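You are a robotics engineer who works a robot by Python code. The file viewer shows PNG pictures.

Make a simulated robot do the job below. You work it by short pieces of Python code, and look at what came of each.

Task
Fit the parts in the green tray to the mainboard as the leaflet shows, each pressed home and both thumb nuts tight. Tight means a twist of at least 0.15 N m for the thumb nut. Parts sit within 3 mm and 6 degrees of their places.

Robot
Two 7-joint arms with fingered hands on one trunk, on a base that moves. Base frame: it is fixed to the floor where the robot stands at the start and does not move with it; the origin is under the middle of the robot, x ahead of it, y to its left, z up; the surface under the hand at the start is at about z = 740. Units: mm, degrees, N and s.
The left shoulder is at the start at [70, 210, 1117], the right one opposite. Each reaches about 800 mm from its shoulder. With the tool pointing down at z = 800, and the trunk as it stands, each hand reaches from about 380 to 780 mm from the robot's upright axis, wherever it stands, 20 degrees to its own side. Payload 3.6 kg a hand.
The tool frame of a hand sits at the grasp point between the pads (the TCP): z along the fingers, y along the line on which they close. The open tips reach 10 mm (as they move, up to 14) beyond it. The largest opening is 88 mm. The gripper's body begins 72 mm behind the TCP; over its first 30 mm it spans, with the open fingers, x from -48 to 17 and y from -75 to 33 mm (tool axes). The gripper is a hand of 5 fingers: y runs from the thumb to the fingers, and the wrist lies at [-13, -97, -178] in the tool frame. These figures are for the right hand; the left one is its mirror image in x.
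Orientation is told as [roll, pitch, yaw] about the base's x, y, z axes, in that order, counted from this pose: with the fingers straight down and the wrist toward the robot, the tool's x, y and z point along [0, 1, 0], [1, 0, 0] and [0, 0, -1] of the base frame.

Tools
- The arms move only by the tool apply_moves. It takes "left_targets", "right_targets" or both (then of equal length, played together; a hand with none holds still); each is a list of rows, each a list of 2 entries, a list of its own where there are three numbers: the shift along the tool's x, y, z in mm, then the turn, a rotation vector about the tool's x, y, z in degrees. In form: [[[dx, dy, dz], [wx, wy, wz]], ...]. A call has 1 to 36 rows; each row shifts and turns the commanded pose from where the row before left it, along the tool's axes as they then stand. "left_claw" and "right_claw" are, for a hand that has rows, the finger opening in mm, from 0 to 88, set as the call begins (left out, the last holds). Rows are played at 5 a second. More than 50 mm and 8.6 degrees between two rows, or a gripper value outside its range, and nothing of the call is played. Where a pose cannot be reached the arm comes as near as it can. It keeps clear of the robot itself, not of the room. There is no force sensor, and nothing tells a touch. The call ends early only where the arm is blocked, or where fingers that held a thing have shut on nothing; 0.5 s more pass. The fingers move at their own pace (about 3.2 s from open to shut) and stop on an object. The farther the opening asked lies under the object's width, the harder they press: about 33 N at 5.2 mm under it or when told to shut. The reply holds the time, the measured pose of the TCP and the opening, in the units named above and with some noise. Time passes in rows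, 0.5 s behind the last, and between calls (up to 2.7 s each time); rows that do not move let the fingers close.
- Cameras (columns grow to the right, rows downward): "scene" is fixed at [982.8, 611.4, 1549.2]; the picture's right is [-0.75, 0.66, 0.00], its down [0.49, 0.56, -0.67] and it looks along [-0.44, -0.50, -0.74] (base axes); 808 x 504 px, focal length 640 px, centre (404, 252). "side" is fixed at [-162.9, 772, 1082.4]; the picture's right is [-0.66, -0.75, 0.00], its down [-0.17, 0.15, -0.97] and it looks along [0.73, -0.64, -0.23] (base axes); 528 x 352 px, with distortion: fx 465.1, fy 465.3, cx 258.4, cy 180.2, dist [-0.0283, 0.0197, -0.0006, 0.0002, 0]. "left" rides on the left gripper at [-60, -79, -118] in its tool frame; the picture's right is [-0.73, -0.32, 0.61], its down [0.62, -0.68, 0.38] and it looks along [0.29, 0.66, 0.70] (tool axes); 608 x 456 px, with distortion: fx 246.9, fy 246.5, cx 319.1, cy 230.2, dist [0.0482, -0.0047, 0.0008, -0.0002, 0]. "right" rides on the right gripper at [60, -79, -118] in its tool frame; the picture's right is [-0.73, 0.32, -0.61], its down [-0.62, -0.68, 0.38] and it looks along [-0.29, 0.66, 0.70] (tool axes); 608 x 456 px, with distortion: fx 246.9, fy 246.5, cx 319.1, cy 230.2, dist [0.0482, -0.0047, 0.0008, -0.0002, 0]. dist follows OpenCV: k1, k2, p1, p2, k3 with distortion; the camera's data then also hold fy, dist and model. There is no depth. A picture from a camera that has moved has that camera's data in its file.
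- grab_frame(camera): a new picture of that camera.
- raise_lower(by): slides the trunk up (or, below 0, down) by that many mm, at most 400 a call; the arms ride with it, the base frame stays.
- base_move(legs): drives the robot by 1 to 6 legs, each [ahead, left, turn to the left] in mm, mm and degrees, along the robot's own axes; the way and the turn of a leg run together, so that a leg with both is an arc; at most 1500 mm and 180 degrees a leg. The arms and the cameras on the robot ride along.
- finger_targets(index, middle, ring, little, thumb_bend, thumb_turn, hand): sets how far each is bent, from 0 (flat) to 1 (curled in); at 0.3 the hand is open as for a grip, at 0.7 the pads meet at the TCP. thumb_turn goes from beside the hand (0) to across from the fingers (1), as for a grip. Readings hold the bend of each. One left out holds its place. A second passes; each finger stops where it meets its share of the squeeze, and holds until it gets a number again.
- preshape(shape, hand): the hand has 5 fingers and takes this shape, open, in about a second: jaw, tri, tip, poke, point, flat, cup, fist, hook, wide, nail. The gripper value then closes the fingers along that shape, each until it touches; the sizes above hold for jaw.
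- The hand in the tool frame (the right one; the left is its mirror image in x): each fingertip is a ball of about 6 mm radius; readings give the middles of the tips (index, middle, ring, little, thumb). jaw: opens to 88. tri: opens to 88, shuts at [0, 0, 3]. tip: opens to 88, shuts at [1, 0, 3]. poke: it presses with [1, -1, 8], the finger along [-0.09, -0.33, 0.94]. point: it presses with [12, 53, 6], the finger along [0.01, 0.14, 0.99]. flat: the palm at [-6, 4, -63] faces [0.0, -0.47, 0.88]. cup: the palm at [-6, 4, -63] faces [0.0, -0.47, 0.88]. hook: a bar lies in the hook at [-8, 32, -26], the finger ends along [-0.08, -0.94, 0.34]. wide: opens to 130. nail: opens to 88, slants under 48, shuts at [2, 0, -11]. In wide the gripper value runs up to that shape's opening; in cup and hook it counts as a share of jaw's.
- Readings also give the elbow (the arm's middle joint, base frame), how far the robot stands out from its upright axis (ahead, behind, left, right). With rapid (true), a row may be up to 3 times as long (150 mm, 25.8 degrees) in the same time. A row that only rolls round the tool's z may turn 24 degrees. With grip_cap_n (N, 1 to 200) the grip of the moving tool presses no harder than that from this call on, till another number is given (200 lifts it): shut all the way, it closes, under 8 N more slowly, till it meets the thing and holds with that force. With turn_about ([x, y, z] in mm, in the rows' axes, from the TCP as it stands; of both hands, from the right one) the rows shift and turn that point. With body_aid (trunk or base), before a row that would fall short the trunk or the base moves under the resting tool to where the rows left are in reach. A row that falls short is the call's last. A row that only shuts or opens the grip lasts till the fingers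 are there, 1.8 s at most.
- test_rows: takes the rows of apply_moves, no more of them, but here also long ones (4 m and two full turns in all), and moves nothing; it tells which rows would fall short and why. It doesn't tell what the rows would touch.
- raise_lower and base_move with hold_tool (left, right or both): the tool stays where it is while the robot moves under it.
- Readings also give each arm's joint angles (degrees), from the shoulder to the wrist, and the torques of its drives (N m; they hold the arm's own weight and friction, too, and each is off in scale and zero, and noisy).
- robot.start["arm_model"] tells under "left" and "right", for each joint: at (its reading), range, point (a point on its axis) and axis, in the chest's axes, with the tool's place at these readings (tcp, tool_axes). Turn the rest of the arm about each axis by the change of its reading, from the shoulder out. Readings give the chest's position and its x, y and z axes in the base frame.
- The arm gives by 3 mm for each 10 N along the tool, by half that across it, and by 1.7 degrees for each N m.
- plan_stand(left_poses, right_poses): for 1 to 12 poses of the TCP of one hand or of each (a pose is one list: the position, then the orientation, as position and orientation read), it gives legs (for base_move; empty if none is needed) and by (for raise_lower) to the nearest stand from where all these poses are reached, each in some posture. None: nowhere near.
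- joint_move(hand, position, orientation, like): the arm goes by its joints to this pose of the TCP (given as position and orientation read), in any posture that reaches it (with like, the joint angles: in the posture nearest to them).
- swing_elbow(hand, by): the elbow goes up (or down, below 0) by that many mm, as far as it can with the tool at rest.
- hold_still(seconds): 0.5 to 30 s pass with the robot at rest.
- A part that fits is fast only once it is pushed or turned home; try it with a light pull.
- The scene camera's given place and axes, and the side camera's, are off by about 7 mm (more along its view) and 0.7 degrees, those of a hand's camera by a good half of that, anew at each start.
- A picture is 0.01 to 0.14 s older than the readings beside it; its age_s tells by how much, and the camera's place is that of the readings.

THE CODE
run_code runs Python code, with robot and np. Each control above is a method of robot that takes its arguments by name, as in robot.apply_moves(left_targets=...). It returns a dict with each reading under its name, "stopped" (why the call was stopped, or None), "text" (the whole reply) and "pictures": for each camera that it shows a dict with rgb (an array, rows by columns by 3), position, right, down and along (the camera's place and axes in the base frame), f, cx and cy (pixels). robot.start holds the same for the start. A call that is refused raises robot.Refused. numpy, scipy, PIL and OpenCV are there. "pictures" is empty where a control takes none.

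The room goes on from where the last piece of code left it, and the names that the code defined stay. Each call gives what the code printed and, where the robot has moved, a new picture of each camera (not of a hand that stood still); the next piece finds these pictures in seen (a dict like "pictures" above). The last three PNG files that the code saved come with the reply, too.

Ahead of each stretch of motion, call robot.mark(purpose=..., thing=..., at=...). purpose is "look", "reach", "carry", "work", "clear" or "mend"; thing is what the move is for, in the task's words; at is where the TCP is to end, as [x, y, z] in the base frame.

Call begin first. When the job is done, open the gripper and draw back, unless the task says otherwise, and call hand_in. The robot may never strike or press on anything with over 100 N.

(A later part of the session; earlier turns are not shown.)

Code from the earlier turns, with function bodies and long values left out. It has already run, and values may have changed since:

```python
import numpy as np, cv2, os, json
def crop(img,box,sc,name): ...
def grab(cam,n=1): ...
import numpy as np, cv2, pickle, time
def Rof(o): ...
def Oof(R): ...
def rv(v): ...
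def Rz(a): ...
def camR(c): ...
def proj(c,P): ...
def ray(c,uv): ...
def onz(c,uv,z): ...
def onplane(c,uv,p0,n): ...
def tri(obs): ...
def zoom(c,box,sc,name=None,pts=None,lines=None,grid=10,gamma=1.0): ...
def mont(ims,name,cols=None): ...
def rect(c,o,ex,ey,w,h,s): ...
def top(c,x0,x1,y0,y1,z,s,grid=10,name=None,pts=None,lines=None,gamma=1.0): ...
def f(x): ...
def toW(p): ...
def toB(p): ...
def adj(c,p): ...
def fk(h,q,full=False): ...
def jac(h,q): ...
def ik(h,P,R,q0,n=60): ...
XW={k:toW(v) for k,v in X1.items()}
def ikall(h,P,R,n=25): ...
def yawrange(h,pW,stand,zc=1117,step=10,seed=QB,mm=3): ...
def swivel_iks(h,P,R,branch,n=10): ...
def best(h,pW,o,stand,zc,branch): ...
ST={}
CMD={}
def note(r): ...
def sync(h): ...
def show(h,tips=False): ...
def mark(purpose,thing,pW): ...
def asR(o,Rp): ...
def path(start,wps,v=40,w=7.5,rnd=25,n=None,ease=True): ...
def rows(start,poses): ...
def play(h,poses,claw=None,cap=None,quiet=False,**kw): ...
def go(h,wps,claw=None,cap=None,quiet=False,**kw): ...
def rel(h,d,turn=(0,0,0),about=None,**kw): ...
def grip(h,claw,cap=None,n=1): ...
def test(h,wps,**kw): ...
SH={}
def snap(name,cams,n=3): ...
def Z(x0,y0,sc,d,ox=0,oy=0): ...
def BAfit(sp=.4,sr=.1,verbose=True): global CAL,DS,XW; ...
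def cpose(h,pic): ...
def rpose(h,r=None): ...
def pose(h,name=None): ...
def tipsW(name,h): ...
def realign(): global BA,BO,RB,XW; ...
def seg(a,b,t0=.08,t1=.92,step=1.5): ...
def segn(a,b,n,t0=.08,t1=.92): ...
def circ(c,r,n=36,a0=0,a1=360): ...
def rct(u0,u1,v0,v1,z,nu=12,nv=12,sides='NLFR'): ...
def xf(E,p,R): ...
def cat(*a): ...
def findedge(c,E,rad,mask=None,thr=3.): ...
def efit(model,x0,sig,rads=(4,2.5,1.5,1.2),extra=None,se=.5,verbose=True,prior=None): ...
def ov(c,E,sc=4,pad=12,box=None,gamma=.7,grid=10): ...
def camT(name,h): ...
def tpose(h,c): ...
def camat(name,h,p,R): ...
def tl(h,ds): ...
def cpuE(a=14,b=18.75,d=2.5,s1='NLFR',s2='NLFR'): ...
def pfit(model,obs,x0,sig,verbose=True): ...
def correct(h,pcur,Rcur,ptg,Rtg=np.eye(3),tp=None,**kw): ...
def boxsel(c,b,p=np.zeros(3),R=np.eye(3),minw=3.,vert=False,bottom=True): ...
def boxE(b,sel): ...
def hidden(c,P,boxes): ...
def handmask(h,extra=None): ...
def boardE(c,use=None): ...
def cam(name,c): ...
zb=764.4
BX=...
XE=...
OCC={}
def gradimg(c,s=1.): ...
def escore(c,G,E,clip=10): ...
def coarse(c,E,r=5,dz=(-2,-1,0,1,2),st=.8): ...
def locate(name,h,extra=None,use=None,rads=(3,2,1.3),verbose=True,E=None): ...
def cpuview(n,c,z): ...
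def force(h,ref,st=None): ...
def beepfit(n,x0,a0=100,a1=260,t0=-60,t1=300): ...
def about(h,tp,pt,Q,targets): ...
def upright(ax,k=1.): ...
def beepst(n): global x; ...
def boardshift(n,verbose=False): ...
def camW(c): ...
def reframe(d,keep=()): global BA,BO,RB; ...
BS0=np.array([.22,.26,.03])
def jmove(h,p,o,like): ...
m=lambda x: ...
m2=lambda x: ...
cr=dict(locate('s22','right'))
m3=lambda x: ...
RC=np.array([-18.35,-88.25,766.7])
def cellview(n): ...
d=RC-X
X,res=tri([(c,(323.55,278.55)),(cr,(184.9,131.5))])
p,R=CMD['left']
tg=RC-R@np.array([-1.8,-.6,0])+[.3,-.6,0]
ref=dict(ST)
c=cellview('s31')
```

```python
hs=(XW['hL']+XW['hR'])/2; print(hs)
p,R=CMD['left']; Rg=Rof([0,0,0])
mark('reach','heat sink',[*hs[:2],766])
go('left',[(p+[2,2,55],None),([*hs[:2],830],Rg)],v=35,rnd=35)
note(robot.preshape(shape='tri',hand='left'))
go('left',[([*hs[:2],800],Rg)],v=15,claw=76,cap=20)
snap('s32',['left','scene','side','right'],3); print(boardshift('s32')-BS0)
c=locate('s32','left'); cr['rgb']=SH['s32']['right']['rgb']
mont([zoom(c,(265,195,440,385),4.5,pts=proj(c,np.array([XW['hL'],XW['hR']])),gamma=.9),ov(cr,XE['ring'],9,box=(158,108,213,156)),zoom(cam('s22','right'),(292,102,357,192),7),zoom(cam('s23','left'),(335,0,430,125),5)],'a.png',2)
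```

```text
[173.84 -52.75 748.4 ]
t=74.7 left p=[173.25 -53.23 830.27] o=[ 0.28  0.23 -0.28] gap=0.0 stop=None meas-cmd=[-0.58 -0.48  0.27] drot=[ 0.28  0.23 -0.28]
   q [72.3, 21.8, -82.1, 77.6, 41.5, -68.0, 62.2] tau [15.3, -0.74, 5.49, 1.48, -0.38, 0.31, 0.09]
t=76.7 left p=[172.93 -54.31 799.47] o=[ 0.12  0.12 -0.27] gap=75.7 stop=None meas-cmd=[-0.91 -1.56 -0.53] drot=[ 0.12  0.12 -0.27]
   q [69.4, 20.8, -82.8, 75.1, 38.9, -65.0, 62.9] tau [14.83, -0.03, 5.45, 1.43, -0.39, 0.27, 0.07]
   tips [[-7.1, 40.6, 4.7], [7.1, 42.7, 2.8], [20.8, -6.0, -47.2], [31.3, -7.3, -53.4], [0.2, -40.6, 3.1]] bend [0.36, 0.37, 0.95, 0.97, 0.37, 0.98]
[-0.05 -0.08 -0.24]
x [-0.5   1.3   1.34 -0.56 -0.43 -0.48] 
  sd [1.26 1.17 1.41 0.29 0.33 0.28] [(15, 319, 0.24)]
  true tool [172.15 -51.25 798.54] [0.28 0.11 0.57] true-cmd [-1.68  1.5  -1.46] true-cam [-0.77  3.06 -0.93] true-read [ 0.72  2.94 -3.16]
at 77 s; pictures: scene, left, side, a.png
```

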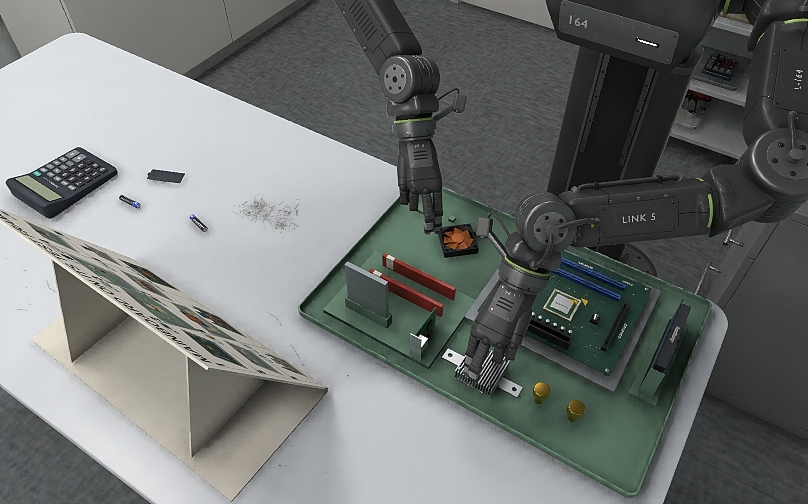

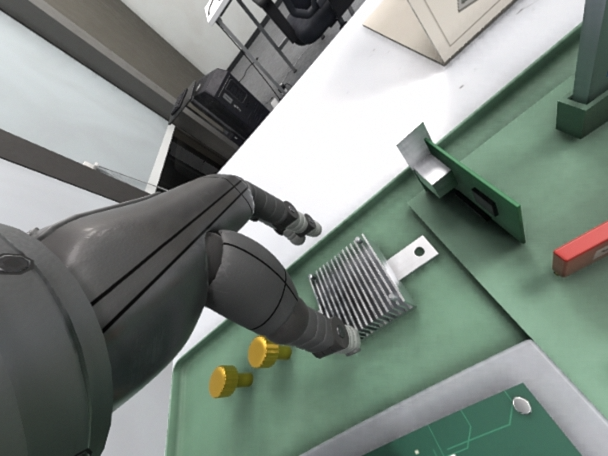

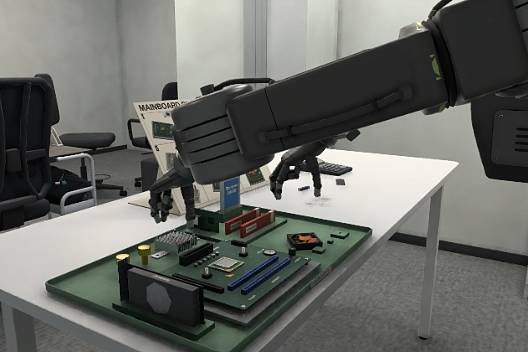

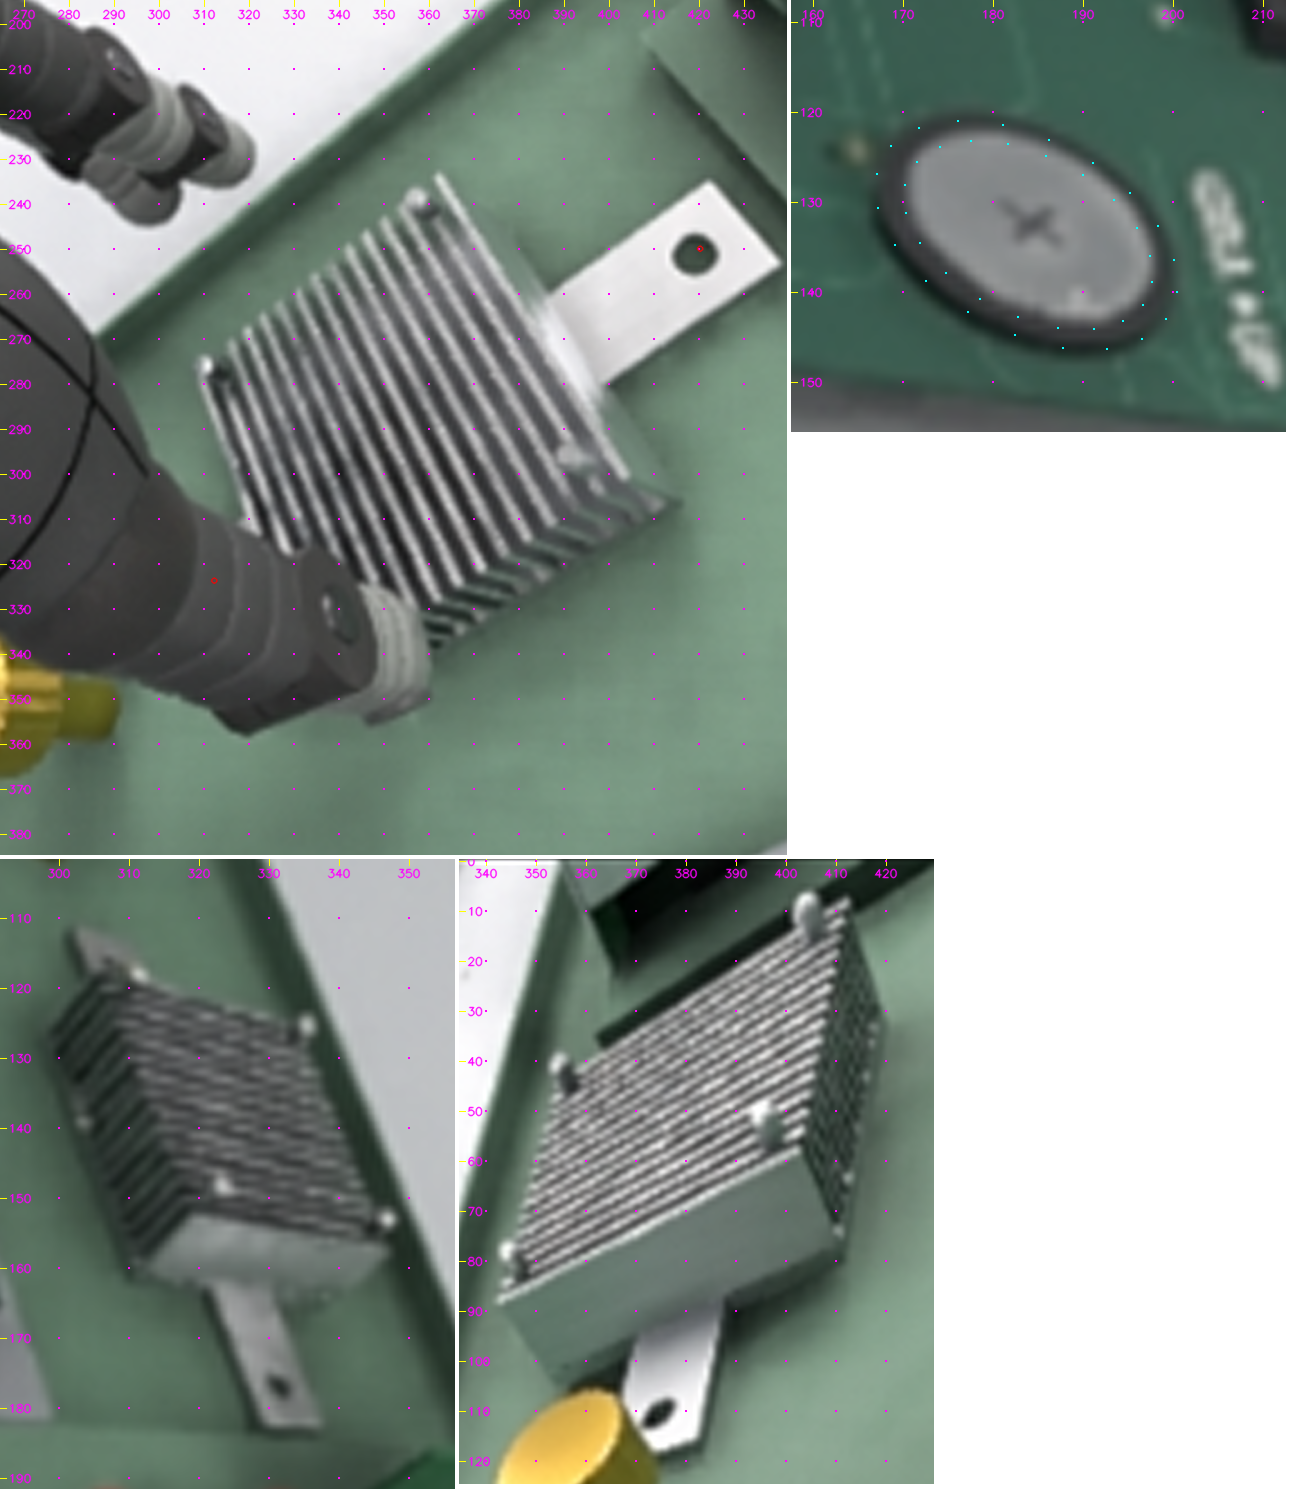

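```python
for z in (767,767.5,768,768.5,769.3): print(z,proj(cr,[-18.6,-88.4,z]))
XE.pop('cell'); XE['ring']=circ(RC,12.5,20)
XE['nutA']=circ(XW['nutA'],11.8,20); XE['nutB']=circ(XW['nutB'],11.8,20); XE['hsholes']=cat(circ(XW['hL'],3.2,12),circ(XW['hR'],3.2,12))
XE['plate']=rct(67,209.5,-309.5,-119.9,750.7,20,20,'LF')
c=locate('s32','left')
A=Z(265,195,4.5,dict(hR=(695,254),tFR=(710,179),tNR=(783,264),FR=(441,173),NR=(630,477),bNR=(683,503),pFL=(205,364),pFR=(416,198),pNR=(570,455)))
B=Z(292,102,7,dict(pNL=(138,972),pFL=(307,1025),pFR=(387,1218),pNR=(223,1185),NR=(187,1214),FR=(392,1246),hR=(279,1387)),0,859)
C=Z(335,0,5,dict(pFL=(508,1249),pFR=(559,1060),pNR=(804,902),pNL=(762,1110),FL=(497,1304),NL=(802,1151),NR=(849,899)),459,859)
for k in ('hR','FR','NR','pFL','pFR','pNR','pNL'):
    X,res=tri([(cam(*n),d[k]) for n,d in ((('s32','left'),A),(('s22','right'),B),(('s23','left'),C)) if k in d]); print(k,X-hs*[1,1,0],np.abs(res).max().round(1))
for k in ('tFR','tNR','hR'): print(k,onz(c,A[k],748.4)-hs*[1,1,0])
print('bNR',onz(c,A['bNR'],744.4)-hs*[1,1,0])
for k in ('FL','NL'): print(k,onz(cam('s23','left'),C[k],768.4)-hs*[1,1,0])
mont([ov(c,c['E'],2,box=(190,150,608,456),grid=0)],'a.png')
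```

```text
767 [184.14 133.5 ]
767.5 [184.28 133.11]
768 [184.42 132.72]
768.5 [184.56 132.33]
769.3 [184.79 131.7 ]
x [-0.11  0.84  1.19 -0.17 -0.17  0.25] 
  sd [0.65 0.74 0.24 0.23 0.2  0.07] [(73, 423, 0.25)]
  true tool [172.98 -52.66 798.63] [ 0.46  0.21 -0.28] true-cmd [-0.86  0.09 -1.37] true-cam [ 0.05  1.65 -0.84] true-read [ 1.55  1.53 -3.07]
hR [ -0.39 -52.19 747.98] 0.2
FR [ 25.91 -30.12 769.29] 0.2
NR [-29.29 -28.73 765.77] 0.6
pFL [ 24.51  23.43 771.16] 0.4
pFR [ 23.96 -24.9  771.29] 0.2
pNR [-24.3  -24.81 771.14] 0.3
pNL [-24.43  24.11 771.67] 0.1
tFR [  8.08 -60.99 748.4 ]
tNR [ -9.64 -60.92 748.4 ]
hR [ -0.65 -52.15 748.4 ]
bNR [-28.87 -28.6  744.4 ]
FL [ 26.74  32.71 768.4 ]
NL [-30.85  33.43 768.4 ]
at 77 s; pictures: a.png
```

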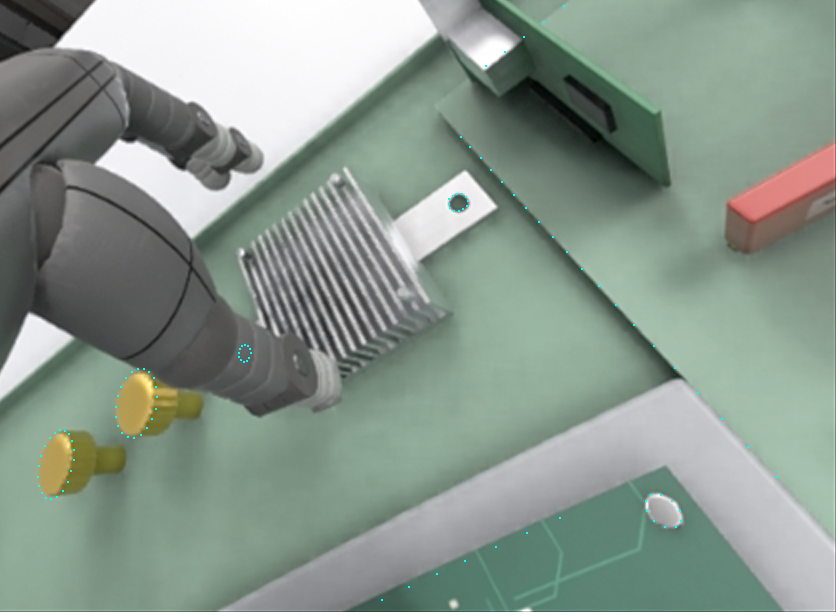

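```python
print('rim',onz(c,Z(265,195,4.5,dict(a=(300,205)))['a'],744.4))
p,R=tpose('left',c); CMD['left']=(p+[0,0,.3],Rof([.25,.15,-.25])); Rg=Rof([0,0,-.1]); ref=dict(ST)
go('left',[([173.4,-53,775],Rg),([173.4,-53,763.5],Rg)],v=10,claw=66,rnd=3)
snap('s33',['left'],2); print(force('left',ref))
grip('left',0,18)
snap('s34',['left'],2); print(force('left',ref))
mark('carry','heat sink',[15,0,790])
play('left',tl('left',[[0,0,-4],[0,0,-9],[0,0,-14],[0,0,-14]])); show('left',True)
snap('s35',['left','scene','side','right'],3)
mont([zoom(cam(n,'left'),(265,195,440,370),2.6,gamma=.9) for n in ('s33','s34','s35')],'a.png')
```

```text
rim [234.06 -48.48 744.4 ]
t=78.6 left p=[173.21 -54.79 762.88] o=[-0.19 -0.05  0.17] gap=62.8 stop=None meas-cmd=[-0.19 -1.79 -0.62] drot=[-0.19 -0.05  0.27]
   q [65.9, 19.1, -83.4, 70.7, 35.7, -60.8, 63.9] tau [14.9, -0.05, 4.83, 2.05, -0.42, 0.21, 0.08]
   tips [[-6.5, 36.3, 5.6], [6.9, 36.1, 3.6], [20.6, -6.5, -48.3], [29.8, -6.7, -54.3], [-1.1, -30.0, 3.1]] bend [0.39, 0.43, 0.96, 0.98, 0.45, 0.99]
[ 0.47  0.04  0.17 -0.03  0.05 -0.03]
t=79.6 left p=[173.36 -54.68 762.36] o=[-0.17 -0.03  0.19] gap=52.9 stop=None meas-cmd=[-0.04 -1.68 -1.14] drot=[-0.17 -0.03  0.29]
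   q [65.9, 19.1, -83.4, 70.7, 35.7, -60.8, 64.0] tau [16.19, -0.81, 5.29, 1.69, -0.38, 0.23, 0.06]
   tips [[-6.5, 37.0, 4.9], [6.9, 36.1, 3.6], [20.8, -5.7, -52.5], [30.3, -7.1, -55.8], [-1.8, -28.8, 2.2]] bend [0.41, 0.43, 0.99, 1.0, 0.54, 0.99]
[ 1.19  0.21 -1.66 -0.06  0.01 -0.02]
t=81.0 left p=[175.15 -53.37 803.6 ] o=[-0.12 -0.02  0.27] gap=53.6 stop=None meas-cmd=[ 1.75 -0.37 -0.9 ] drot=[-0.12 -0.02  0.37]
   q [70.1, 20.9, -82.9, 75.2, 39.3, -65.1, 63.4] tau [16.56, -0.04, 5.63, 1.27, -0.38, 0.26, -0.01]
t=81.0 left p=[175.15 -53.37 803.6 ] o=[-0.12 -0.02  0.27] gap=53.6 stop=None meas-cmd=[ 1.75 -0.37 -0.9 ] drot=[-0.12 -0.02  0.37]
   q [70.1, 20.9, -82.9, 75.2, 39.3, -65.1, 63.4] tau [16.56, -0.04, 5.63, 1.27, -0.38, 0.26, -0.01]
   tips [[-6.5, 37.0, 4.9], [6.9, 36.1, 3.6], [21.3, -3.8, -54.7], [31.1, -4.7, -58.7], [-1.0, -28.4, 3.6]] bend [0.4, 0.43, 1.0, 1.0, 0.55, 1.0]
at 81 s; pictures: scene, left, side, a.png
```

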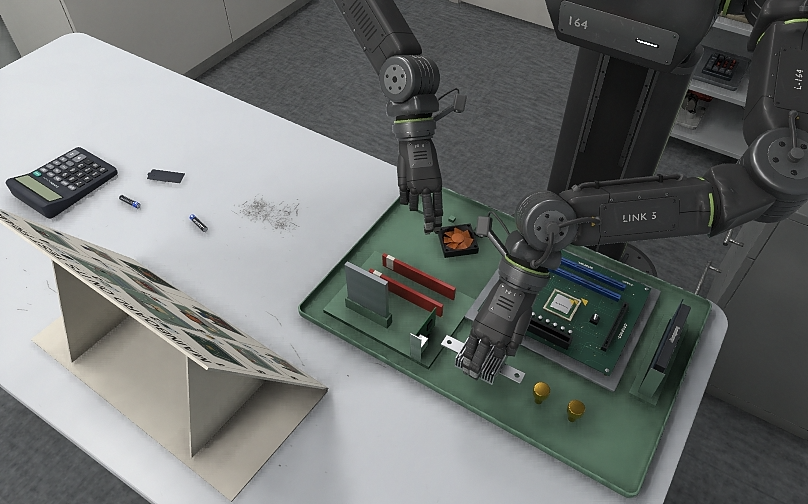

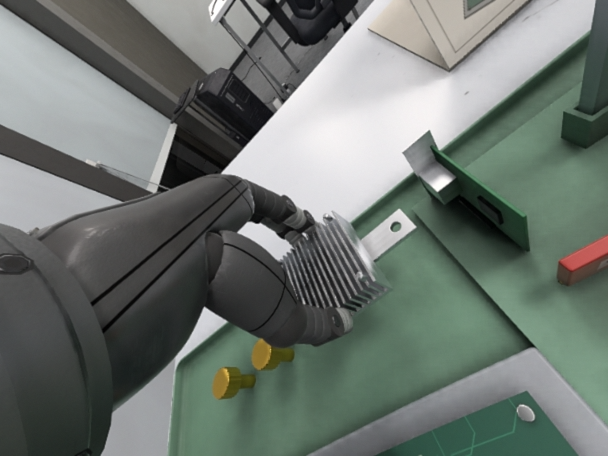

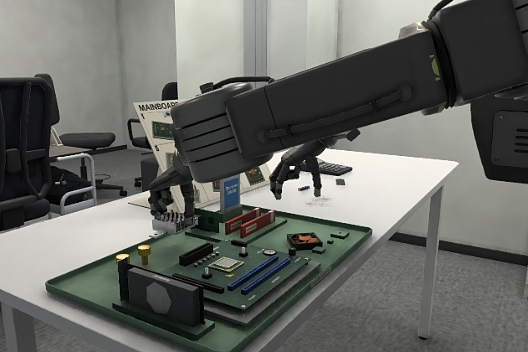

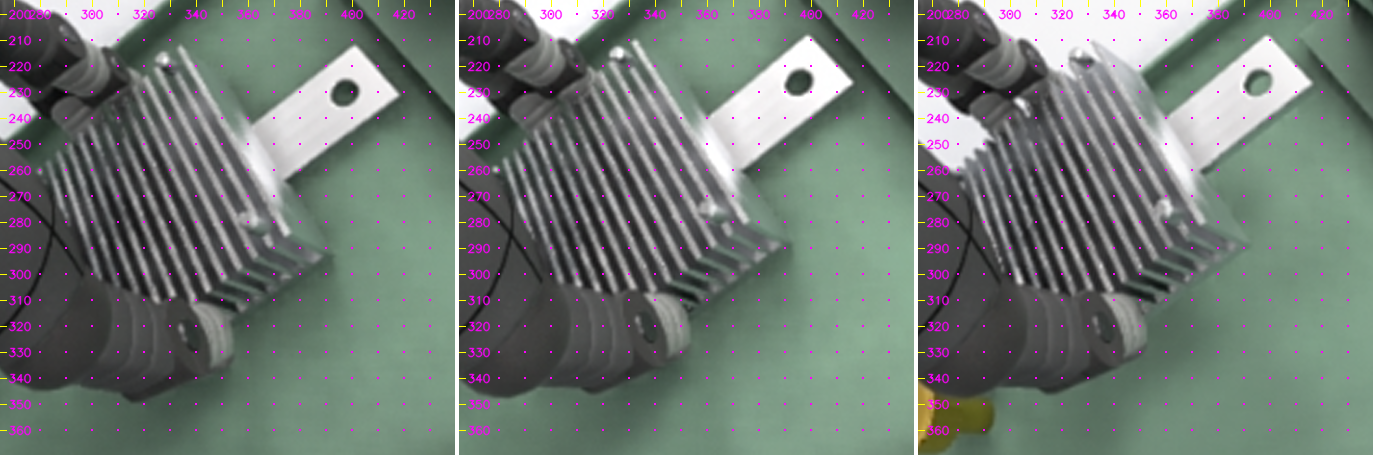

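```python
XE.pop('hsholes')
go('left',[([165,-50,828],None),([18,-2,828],None),([10.9,-.2,802],None)],v=25,rnd=18)
snap('s36',['left','scene','side','right'],4); show('left',True)
hsm=[[278,258],[335,205],[400,203],[420,226],[395,292],[350,335]]
c=locate('s36','left',[hsm]); cr['rgb']=SH['s36']['right']['rgb']
st=np.array([XW['stL'],XW['stR']]); print(st)
mont([zoom(c,(315,190,430,300),6,pts=proj(c,st),gamma=.9),zoom(cr,(160,0,260,125),5.2,pts=proj(cr,st),gamma=.7),zoom(cam('s36','scene'),(515,265,615,330),6.5,pts=proj(cam('s36','scene'),st),gamma=.8),zoom(cam('s36','side'),(190,228,265,285),7.5,pts=proj(cam('s36','side'),st),gamma=.7)],'a.png',2)
```

```text
t=83.6 left p=[ 11.96   0.07 802.28] o=[-0.19 -0.13  0.23] gap=53.6 stop=None meas-cmd=[1.06 0.27 0.28] drot=[-0.19 -0.13  0.33]
   q [76.6, 43.2, -101.8, 120.0, 32.3, -74.1, 90.7] tau [11.84, 1.0, 5.63, 1.59, -0.54, -0.08, 0.05]
t=83.6 left p=[ 11.96   0.07 802.28] o=[-0.19 -0.13  0.23] gap=53.6 stop=None meas-cmd=[1.06 0.27 0.28] drot=[-0.19 -0.13  0.33]
   q [76.6, 43.2, -101.8, 120.0, 32.3, -74.1, 90.7] tau [11.84, 1.0, 5.63, 1.59, -0.54, -0.08, 0.05]
   tips [[-6.5, 37.0, 4.9], [6.9, 36.1, 3.6], [21.3, -3.8, -54.7], [31.1, -4.7, -58.7], [-1.0, -28.4, 3.6]] bend [0.4, 0.43, 1.0, 1.0, 0.55, 1.0]
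x [ 0.36 -0.12  1.23 -0.23 -0.05 -0.01] 
  sd [0.4  0.15 0.1  0.05 0.12 0.04] [(225, 644, 0.21)]
  true tool [ 12.28   0.53 801.17] [-0.09  0.    0.39] true-cmd [ 1.38  0.73 -0.83] true-cam [ 0.32  0.46 -1.11] true-read [-1.5   1.17 -1.43]
[[ 15.45  51.63 779.25]
 [ 15.28 -52.65 779.32]]
at 84 s; pictures: scene, left, side, a.png
```

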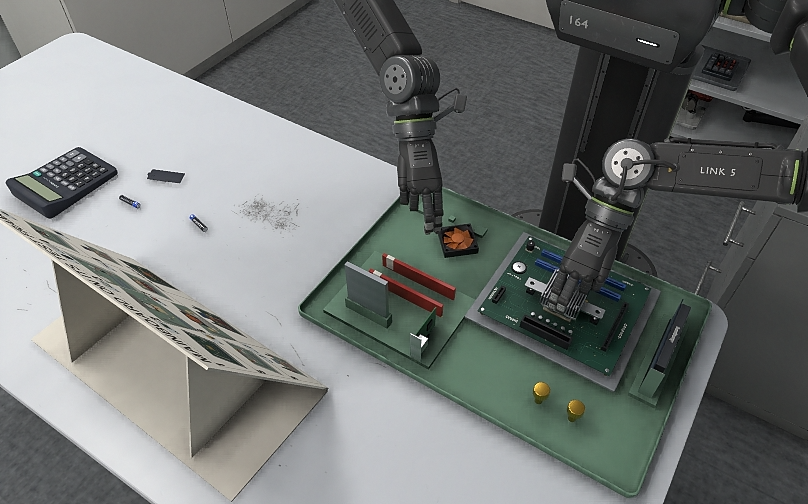

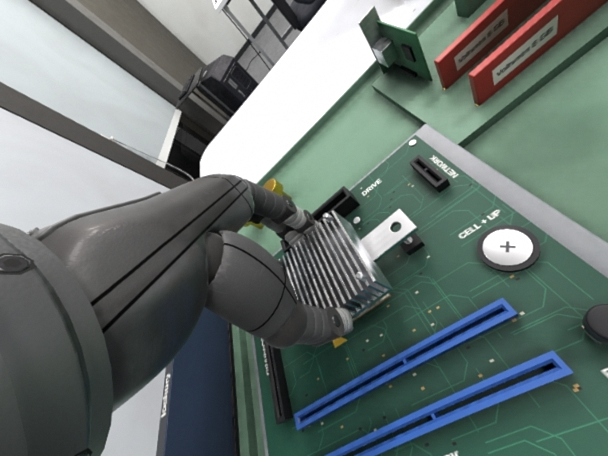

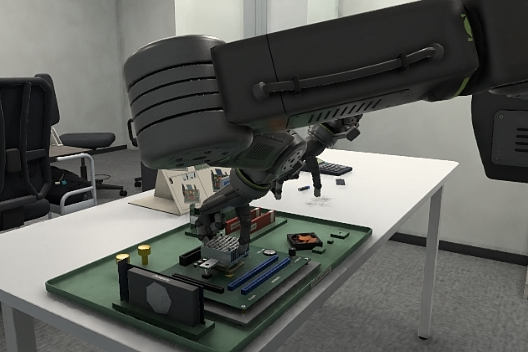

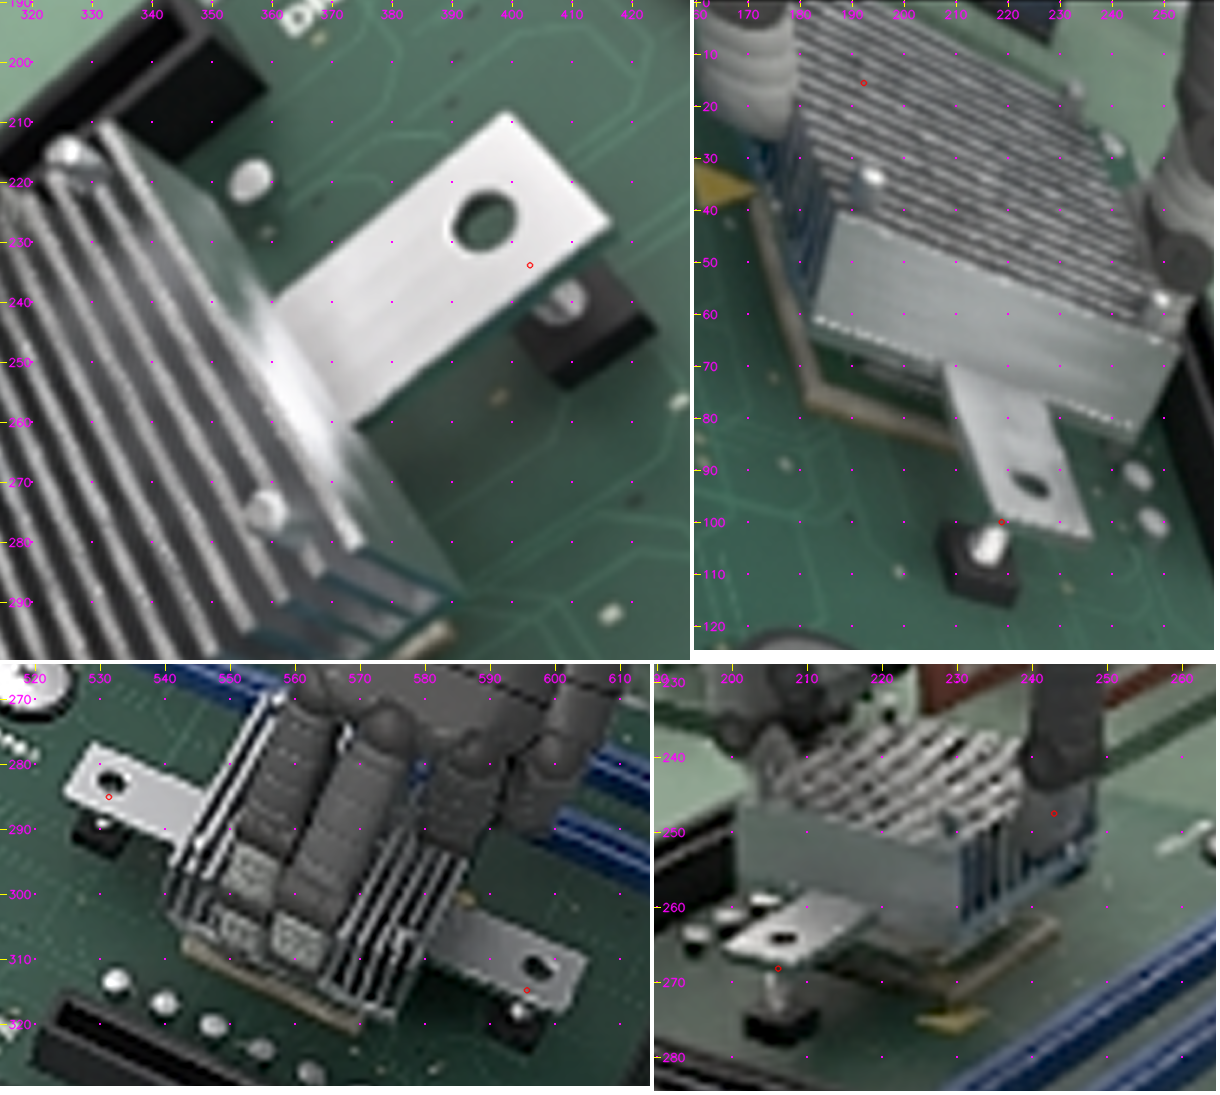

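```python
g=lambda *a:Z(*a[:3],{0:a[3]},*a[4:])[0]
HR,r1=tri([(c,g(315,190,6,(484,221))),(cr,g(160,0,5.2,(1031,485),694)),(cam('s36','scene'),g(515,265,6.5,(111,782),0,664))])
HL,r2=tri([(cam('s36','scene'),g(515,265,6.5,(538,967),0,664)),(cam('s36','side'),g(190,228,7.5,(784,937),654,664))])
print(HR,r1,HL,r2,np.linalg.norm(HR-HL))
HSM=dict(hR=(0,-52,0),hL=(0,52,0),tFR=(9,-61,0),tNR=(-9,-61,0),pFR=(24.3,-24.3,23),pNR=(-24.3,-24.3,23))
xh=pfit(HSM,[(c,Z(315,190,6,dict(hR=(484,221),tFR=(506,109),tNR=(614,222),pFR=(66,153),pNR=(263,508)))),(cr,Z(160,0,5.2,dict(hR=(1031,485),pNR=(873,176),pFR=(1163,299)),694)),(cam('s36','scene'),Z(515,265,6.5,dict(hR=(111,782),hL=(538,967)),0,664)),(cam('s36','side'),Z(190,228,7.5,dict(hL=(784,937)),654,664))],[15,0,787,0,0,0],[5,5,5,5,5,5])
L=[];STUD={}
for nm,v,ns in (('L',52,[('s8','right'),('s9','right'),('s17','right'),('s27','left'),('s22','right')]),('R',-52.3,[('s17','right'),('s21','right'),('s22','right'),('s1','right')])):
    cs=[{k:w for k,w in cam(*n).items() if k!='mask'} for n in ns]; bb=lambda x:[x[0]-x[2],x[0]+x[2],x[1]-x[2],x[1]+x[2],zb,x[3]]; x0=[15,v,6,770.5]
    sel=[boxsel(q,bb(x0)) for q in cs]; m=lambda x:[(q,boxE(bb(x),s)) for q,s in zip(cs,sel)]
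    x=efit(m,x0,[1,1,1,1],rads=(2,1.5,1.2)); STUD[nm]=x; L+=[ov(*a,6) for a in m(x)[:3]]
mont(L+[zoom(c,(470,220,545,277),6,pts=proj(c,np.array([[*RC[:2],z] for z in (767.5,769.3)])))],'a.png',4)
```

```text
[ 17.46 -52.29 787.97] [-0.27 -0.17 -0.37  0.31  0.07 -0.24] [ 13.7   51.86 786.62] [-0.06 -0.17 -0.16  0.11] 104.21969203730792
pose [ 15.54  -0.36 787.56  -0.36   1.03   2.04] sd [0.25 0.13 0.32 0.35 0.43 0.25] res [-0.1 -0.1  0.2 -0.3 -0.4 -0.1 -0.3  0.  -0.2  0.4 -0.5  0.4  0.   0.2 -0.9  0.8  0.1 -0.2 -0.1 -0.5 -0.1 -0.3]
x [ 14.86  52.12   6.02 770.45] 
  sd [0.12 0.11 0.07 0.14] [(23, 23, 0.18), (23, 23, 0.1), (16, 17, 0.06), (21, 22, 0.17), (13, 13, 0.18)]
x [ 14.9  -52.2    6.03 770.36] 
  sd [0.19 0.14 0.11 0.22] [(13, 13, 0.14), (13, 13, 0.13), (15, 15, 0.1), (14, 14, 0.14)]
at 84 s; pictures: a.png
```

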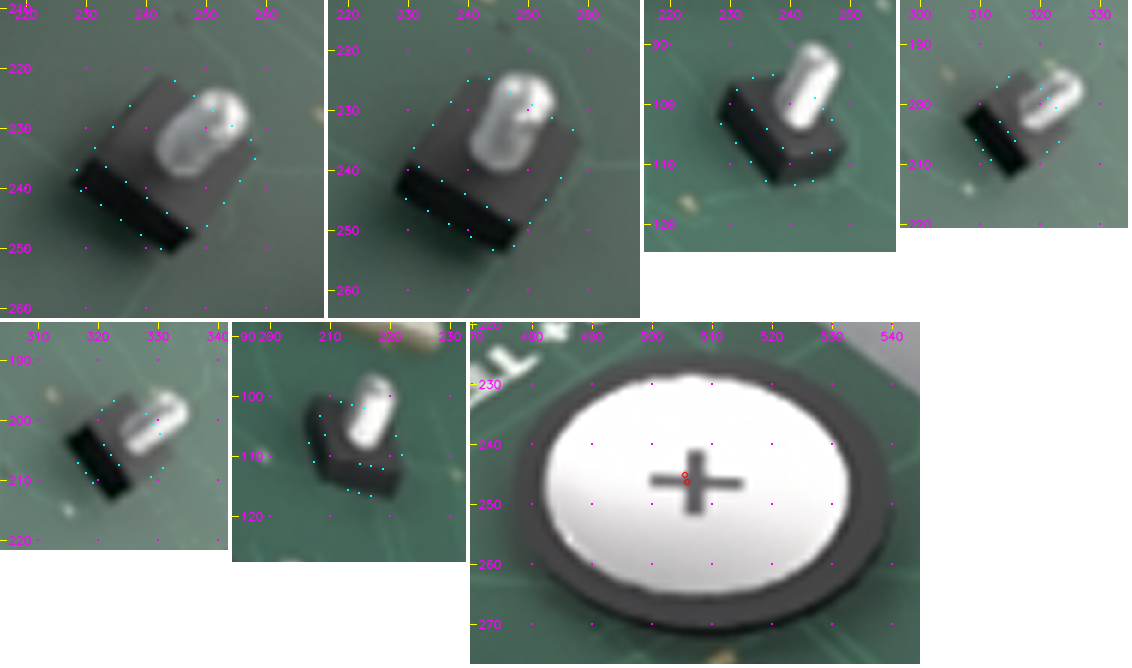

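```python
print('cell',tri([(c,(507.3,246.4)),(cr,(184.1,132.2))]))
ref=dict(ST); p,R=CMD['left']; pt,Rt=tpose('left',c)
Q=rv([.4,-.8,-2.05]); ctr=xh[:3]+(p-pt)
ps=[(ctr+Q@(p-ctr)+[14.87-15.55,-.04+.3,-dz],Q@R) for dz in (.8,1.5,3,5,7,9,11,12.5)]
play('left',ps); print(force('left',ref))
def hsview(n):
    snap(n,['left','scene','side','right'],3); show('left',True)
    c=locate(n,'left',[hsm]); cr['rgb']=SH[n]['right']['rgb']
    st=np.array([[14.87,v,z] for v in (52.1,-52.2) for z in (774.5,)])
    mont([zoom(c,(370,200,440,270),5,pts=proj(c,st),gamma=.9),zoom(cr,(185,65,255,125),5,pts=proj(cr,st),gamma=.7),zoom(cam(n,'scene'),(570,295,615,335),8,pts=proj(cam(n,'scene'),st),gamma=.8),zoom(cam(n,'side'),(190,245,240,287),8,pts=proj(cam(n,'side'),st),gamma=.7)],'a.png'); return c
c=hsview('s37')
```

```text
cell (array([-19.13, -88.5 , 768.59]), array([-0.05, -0.1 , -0.18,  0.03]))
t=85.6 left p=[ 10.01  -0.39 789.08] o=[ 0.43 -0.81 -1.78] gap=53.6 stop=None meas-cmd=[-0.05 -0.47 -0.38] drot=[ 0.01 -0.02  0.38]
   q [75.1, 43.3, -102.7, 119.5, 29.2, -72.4, 89.8] tau [11.34, 0.15, 5.49, 1.54, -0.53, 0.02, 0.03]
[-0.46  0.98  1.17 -0.06  0.01  0.01]
t=85.6 left p=[ 10.01  -0.39 789.08] o=[ 0.43 -0.81 -1.78] gap=53.6 stop=None meas-cmd=[-0.05 -0.47 -0.38] drot=[ 0.01 -0.02  0.38]
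   q [75.1, 43.3, -102.7, 119.5, 29.2, -72.4, 89.8] tau [11.34, 0.15, 5.49, 1.54, -0.53, 0.02, 0.03]
   tips [[-6.5, 37.0, 4.9], [6.9, 36.1, 3.6], [21.3, -3.8, -54.7], [31.1, -4.7, -58.7], [-1.0, -28.4, 3.6]] bend [0.4, 0.43, 1.0, 1.0, 0.55, 1.0]
x [-0.93  0.22  1.4  -0.15 -0.13 -0.06] 
  sd [0.31 0.13 0.08 0.04 0.1  0.04] [(241, 649, 0.21)]
  true tool [ 10.89   1.28 788.7 ] [ 0.52 -0.79 -1.6 ] true-cmd [ 0.83  1.19 -0.76] true-cam [ 0.88  1.66 -0.38] true-read [ 0.89  1.29 -1.2 ]
at 86 s; pictures: scene, left, side, a.png
```

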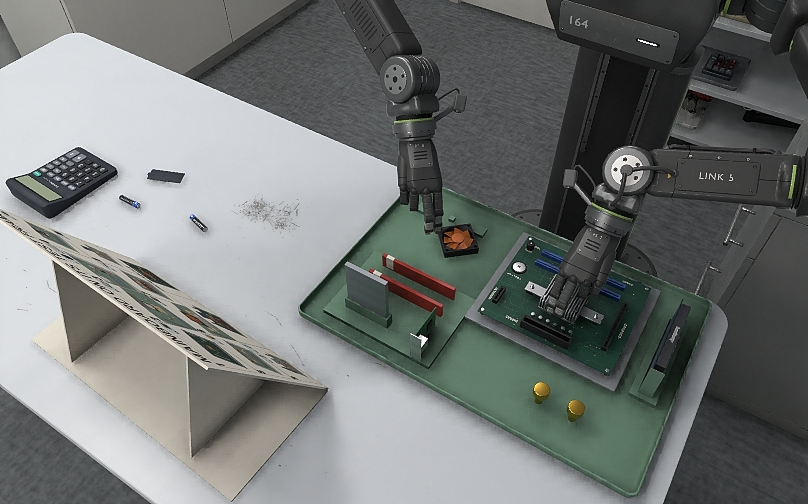

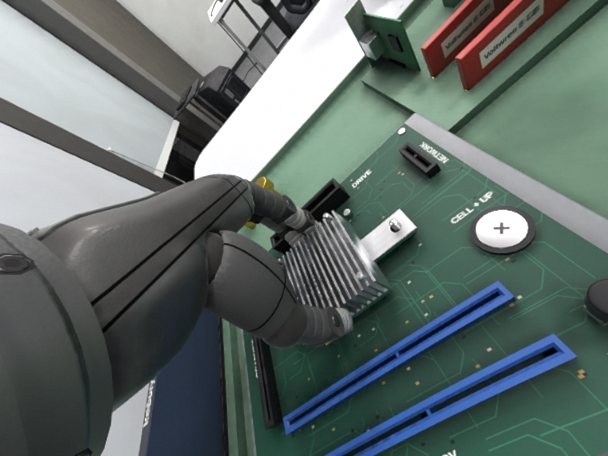

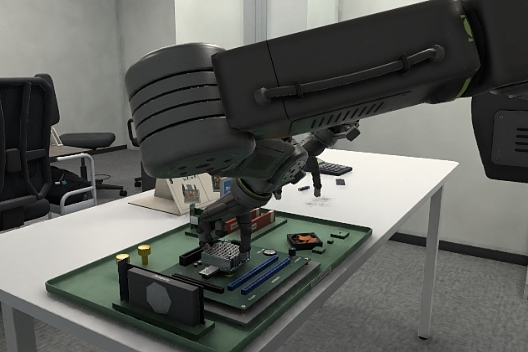

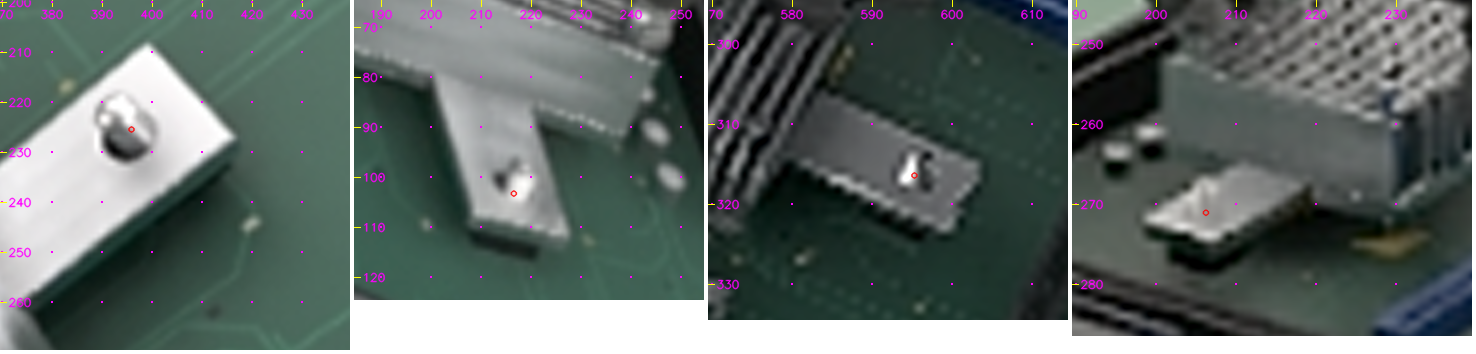

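```python
p,R=CMD['left']; ref=dict(ST); mark('work','heat sink',p+[0,-.5,-5])
play('left',[(p+[0,-.5,-dz],R) for dz in (1.2,3,5)]); print(force('left',ref))
c=hsview('s38')
nomask=lambda q,n=None,h=None:{**{k:w for k,w in q.items() if k!='mask'},**({'rgb':SH[n][h]['rgb']} if n else {})}
def cellrel(q,a0=0,a1=360):
    m=lambda x:[(q,cat(circ([x[0],x[1],768],x[2],40,a0,a1)))]
    x=efit(m,[*RC[:2],10],[1,1,.2],rads=(2,1.5,1.2),verbose=False); d=q['position']-RC
    return x,d[:2]/d[2],ov(q,cat(m(x)[0][1],circ(RC,12.5,30)),6,gamma=.5,pad=5)
L=[]
for q in (nomask(cam('s36','left')),nomask(cam('s38','left')),nomask(cr,'s30','right'),nomask(cr,'s38','right'),cam('s38','scene'),cam('s30','side'),cam('s38','side')):
    x,s_,o=cellrel(q); print(x[:2]-RC[:2],x[2],'slope',s_); L.append(o)
mont(L[:4],'b.png')
```

```text
t=86.5 left p=[ 10.72  -1.94 788.2 ] o=[ 0.44 -1.1  -1.82] gap=53.8 stop=None meas-cmd=[ 0.66 -1.52  3.74] drot=[ 0.01 -0.31  0.33]
   q [74.8, 43.2, -102.7, 119.3, 28.8, -72.2, 89.9] tau [7.04, -0.07, 1.8, 0.86, 0.43, 0.09, 0.04]
[-0.34  1.   10.98  0.02  0.02 -0.05]
t=86.5 left p=[ 10.72  -1.94 788.2 ] o=[ 0.44 -1.1  -1.82] gap=53.8 stop=None meas-cmd=[ 0.66 -1.52  3.74] drot=[ 0.01 -0.31  0.33]
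   q [74.8, 43.2, -102.7, 119.3, 28.8, -72.2, 89.9] tau [7.04, -0.07, 1.8, 0.86, 0.43, 0.09, 0.04]
   tips [[-6.7, 38.1, 5.6], [6.9, 36.1, 3.6], [21.3, -3.8, -54.7], [31.1, -4.7, -58.7], [-0.8, -28.3, 2.3]] bend [0.39, 0.43, 1.0, 1.0, 0.52, 1.0]
x [-1.57  1.26  0.94 -0.18  0.   -0.09] 
  sd [0.31 0.13 0.08 0.04 0.09 0.04] [(239, 650, 0.21)]
  true tool [ 10.64   0.5  787.89] [ 0.43 -1.   -1.65] true-cmd [0.58 0.92 3.43] true-cam [-0.07  2.44 -0.31] true-read [-0.98  1.01 -2.51]
[-0.26  0.13] 9.905655594712997 slope [-0.32  0.17]
[-0.34  0.13] 9.866911715756343 slope [-0.4  0.2]
[0.56 1.04] 10.105130353978792 slope [-0.39 -0.87]
[ 0.25 -0.13] 10.000671278995044 slope [-0.39 -0.87]
[0.96 0.22] 10.011191511448915 slope [0.83 0.25]
[ 0.49 -0.42] 9.890271485240698 slope [-1.25  2.13]
[-0.93  2.35] 9.897033188301394 slope [-1.25  2.13]
at 86 s; pictures: scene, side, a.png, b.png
```

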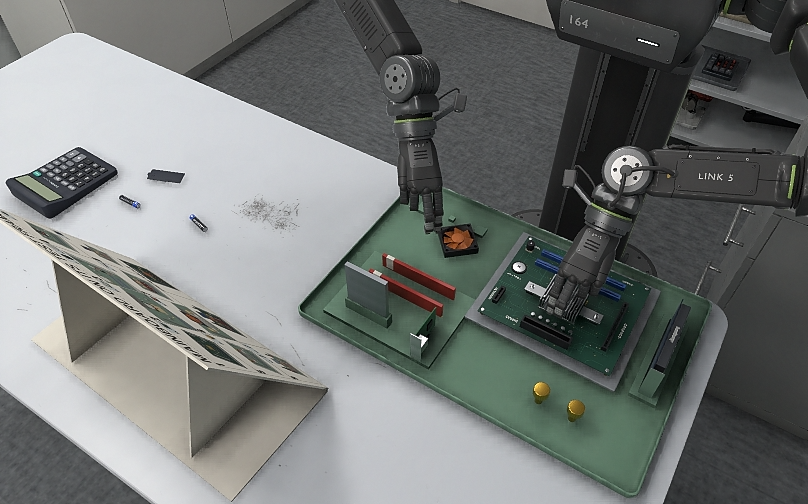

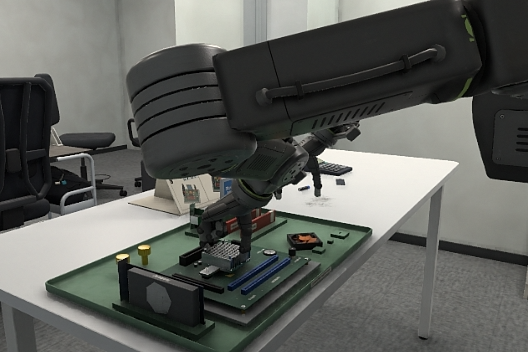

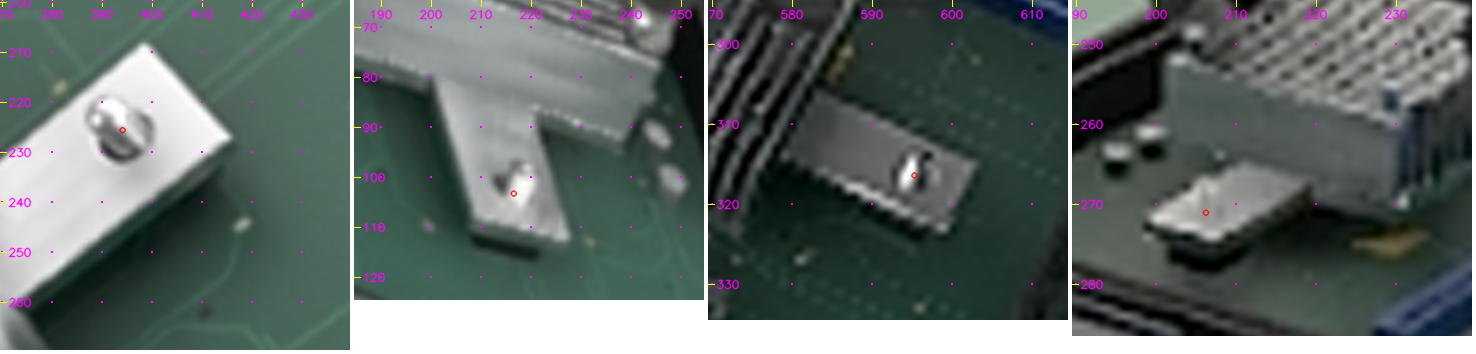

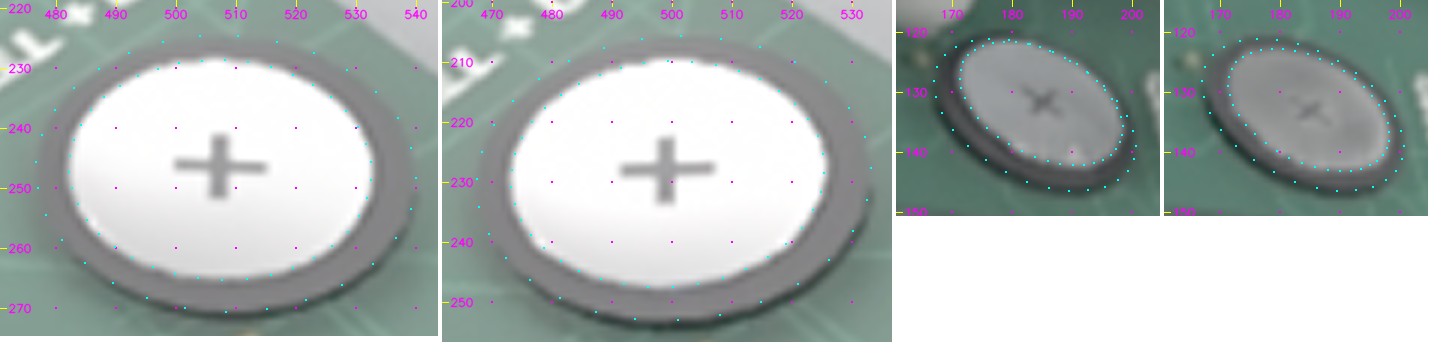

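```python
p,R=CMD['left']; nA=XW['nutA']; Rg=Rof([0,0,10])
mark('clear','heat sink',p+[2,0,40])
play('left',[(p+[0,0,2],R),(p+[0,0,3.4],R),(p+[1,0,3.6],R),(p+[2.5,0,4],R)],claw=72)
mark('reach','thumb nut',[*nA[:2],775])
go('left',[(p+[3,0,42],None),([*nA[:2],825],Rg),([*nA[:2],808],Rg)],v=30,rnd=20,quiet=True)
go('left',[([*nA[:2],795],Rg)],claw=38,n=7)
snap('s39',['left','scene','side','right'],3)
OCC['hs']=[-13.7,43.4,-28.5,28.5,764,792.4]; OCC['tabs']=[6,24,-61,61,764,774.3]; BX.pop('sock')
print(boardshift('s39')-BS0)
c=locate('s39','left')
mont([ov(c,c['E'],2.2,box=(200,150,608,456),grid=0),zoom(c,(295,245,365,315),7,pts=proj(c,[nA]))],'a.png')
```

```text
t=87.8 left p=[ 14.4   -0.66 787.18] o=[ 0.42 -0.81 -1.76] gap=75.2 stop=None meas-cmd=[ 1.84 -0.24 -1.28] drot=[ 0.01 -0.02  0.39]
   q [74.8, 43.0, -102.5, 118.9, 29.3, -72.2, 89.6] tau [11.73, 0.44, 5.06, 1.34, -0.49, 0.01, 0.07]
   tips [[-7.3, 47.4, 3.6], [7.5, 41.4, 2.8], [21.1, -5.6, -47.8], [31.3, -7.7, -54.0], [-0.5, -42.6, 2.0]] bend [0.31, 0.37, 0.97, 0.98, 0.37, 0.98]
t=91.8 left p=[171.41  33.65 795.6 ] o=[-0.31 -0.01 10.1 ] gap=36.5 stop=None meas-cmd=[ 1.03 -0.71  0.6 ] drot=[-0.3  -0.07  0.1 ]
   q [78.3, 31.4, -97.9, 80.7, 44.8, -60.6, 76.4] tau [14.65, -0.18, 5.6, -0.06, -0.46, 0.17, 0.08]
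   tips [[-7.1, 25.2, 2.3], [7.0, 24.9, 3.1], [21.2, -5.8, -45.7], [30.8, -7.3, -52.3], [0.7, -25.0, 3.4]] bend [0.53, 0.53, 0.95, 0.96, 0.54, 1.0]
[-0.19 -0.06 -0.18]
x [-0.08  1.14  0.78 -0.24 -0.12  0.28] 
  sd [0.76 0.86 0.51 0.25 0.28 0.21] [(41, 271, 0.23)]
  true tool [170.5   35.21 794.79] [ 0.04  0.17 10.09] true-cmd [ 0.11  0.85 -0.21] true-cam [-0.92  1.56 -0.81] true-read [-0.88  1.01 -2.31]
at 92 s; pictures: scene, left, side, a.png
```

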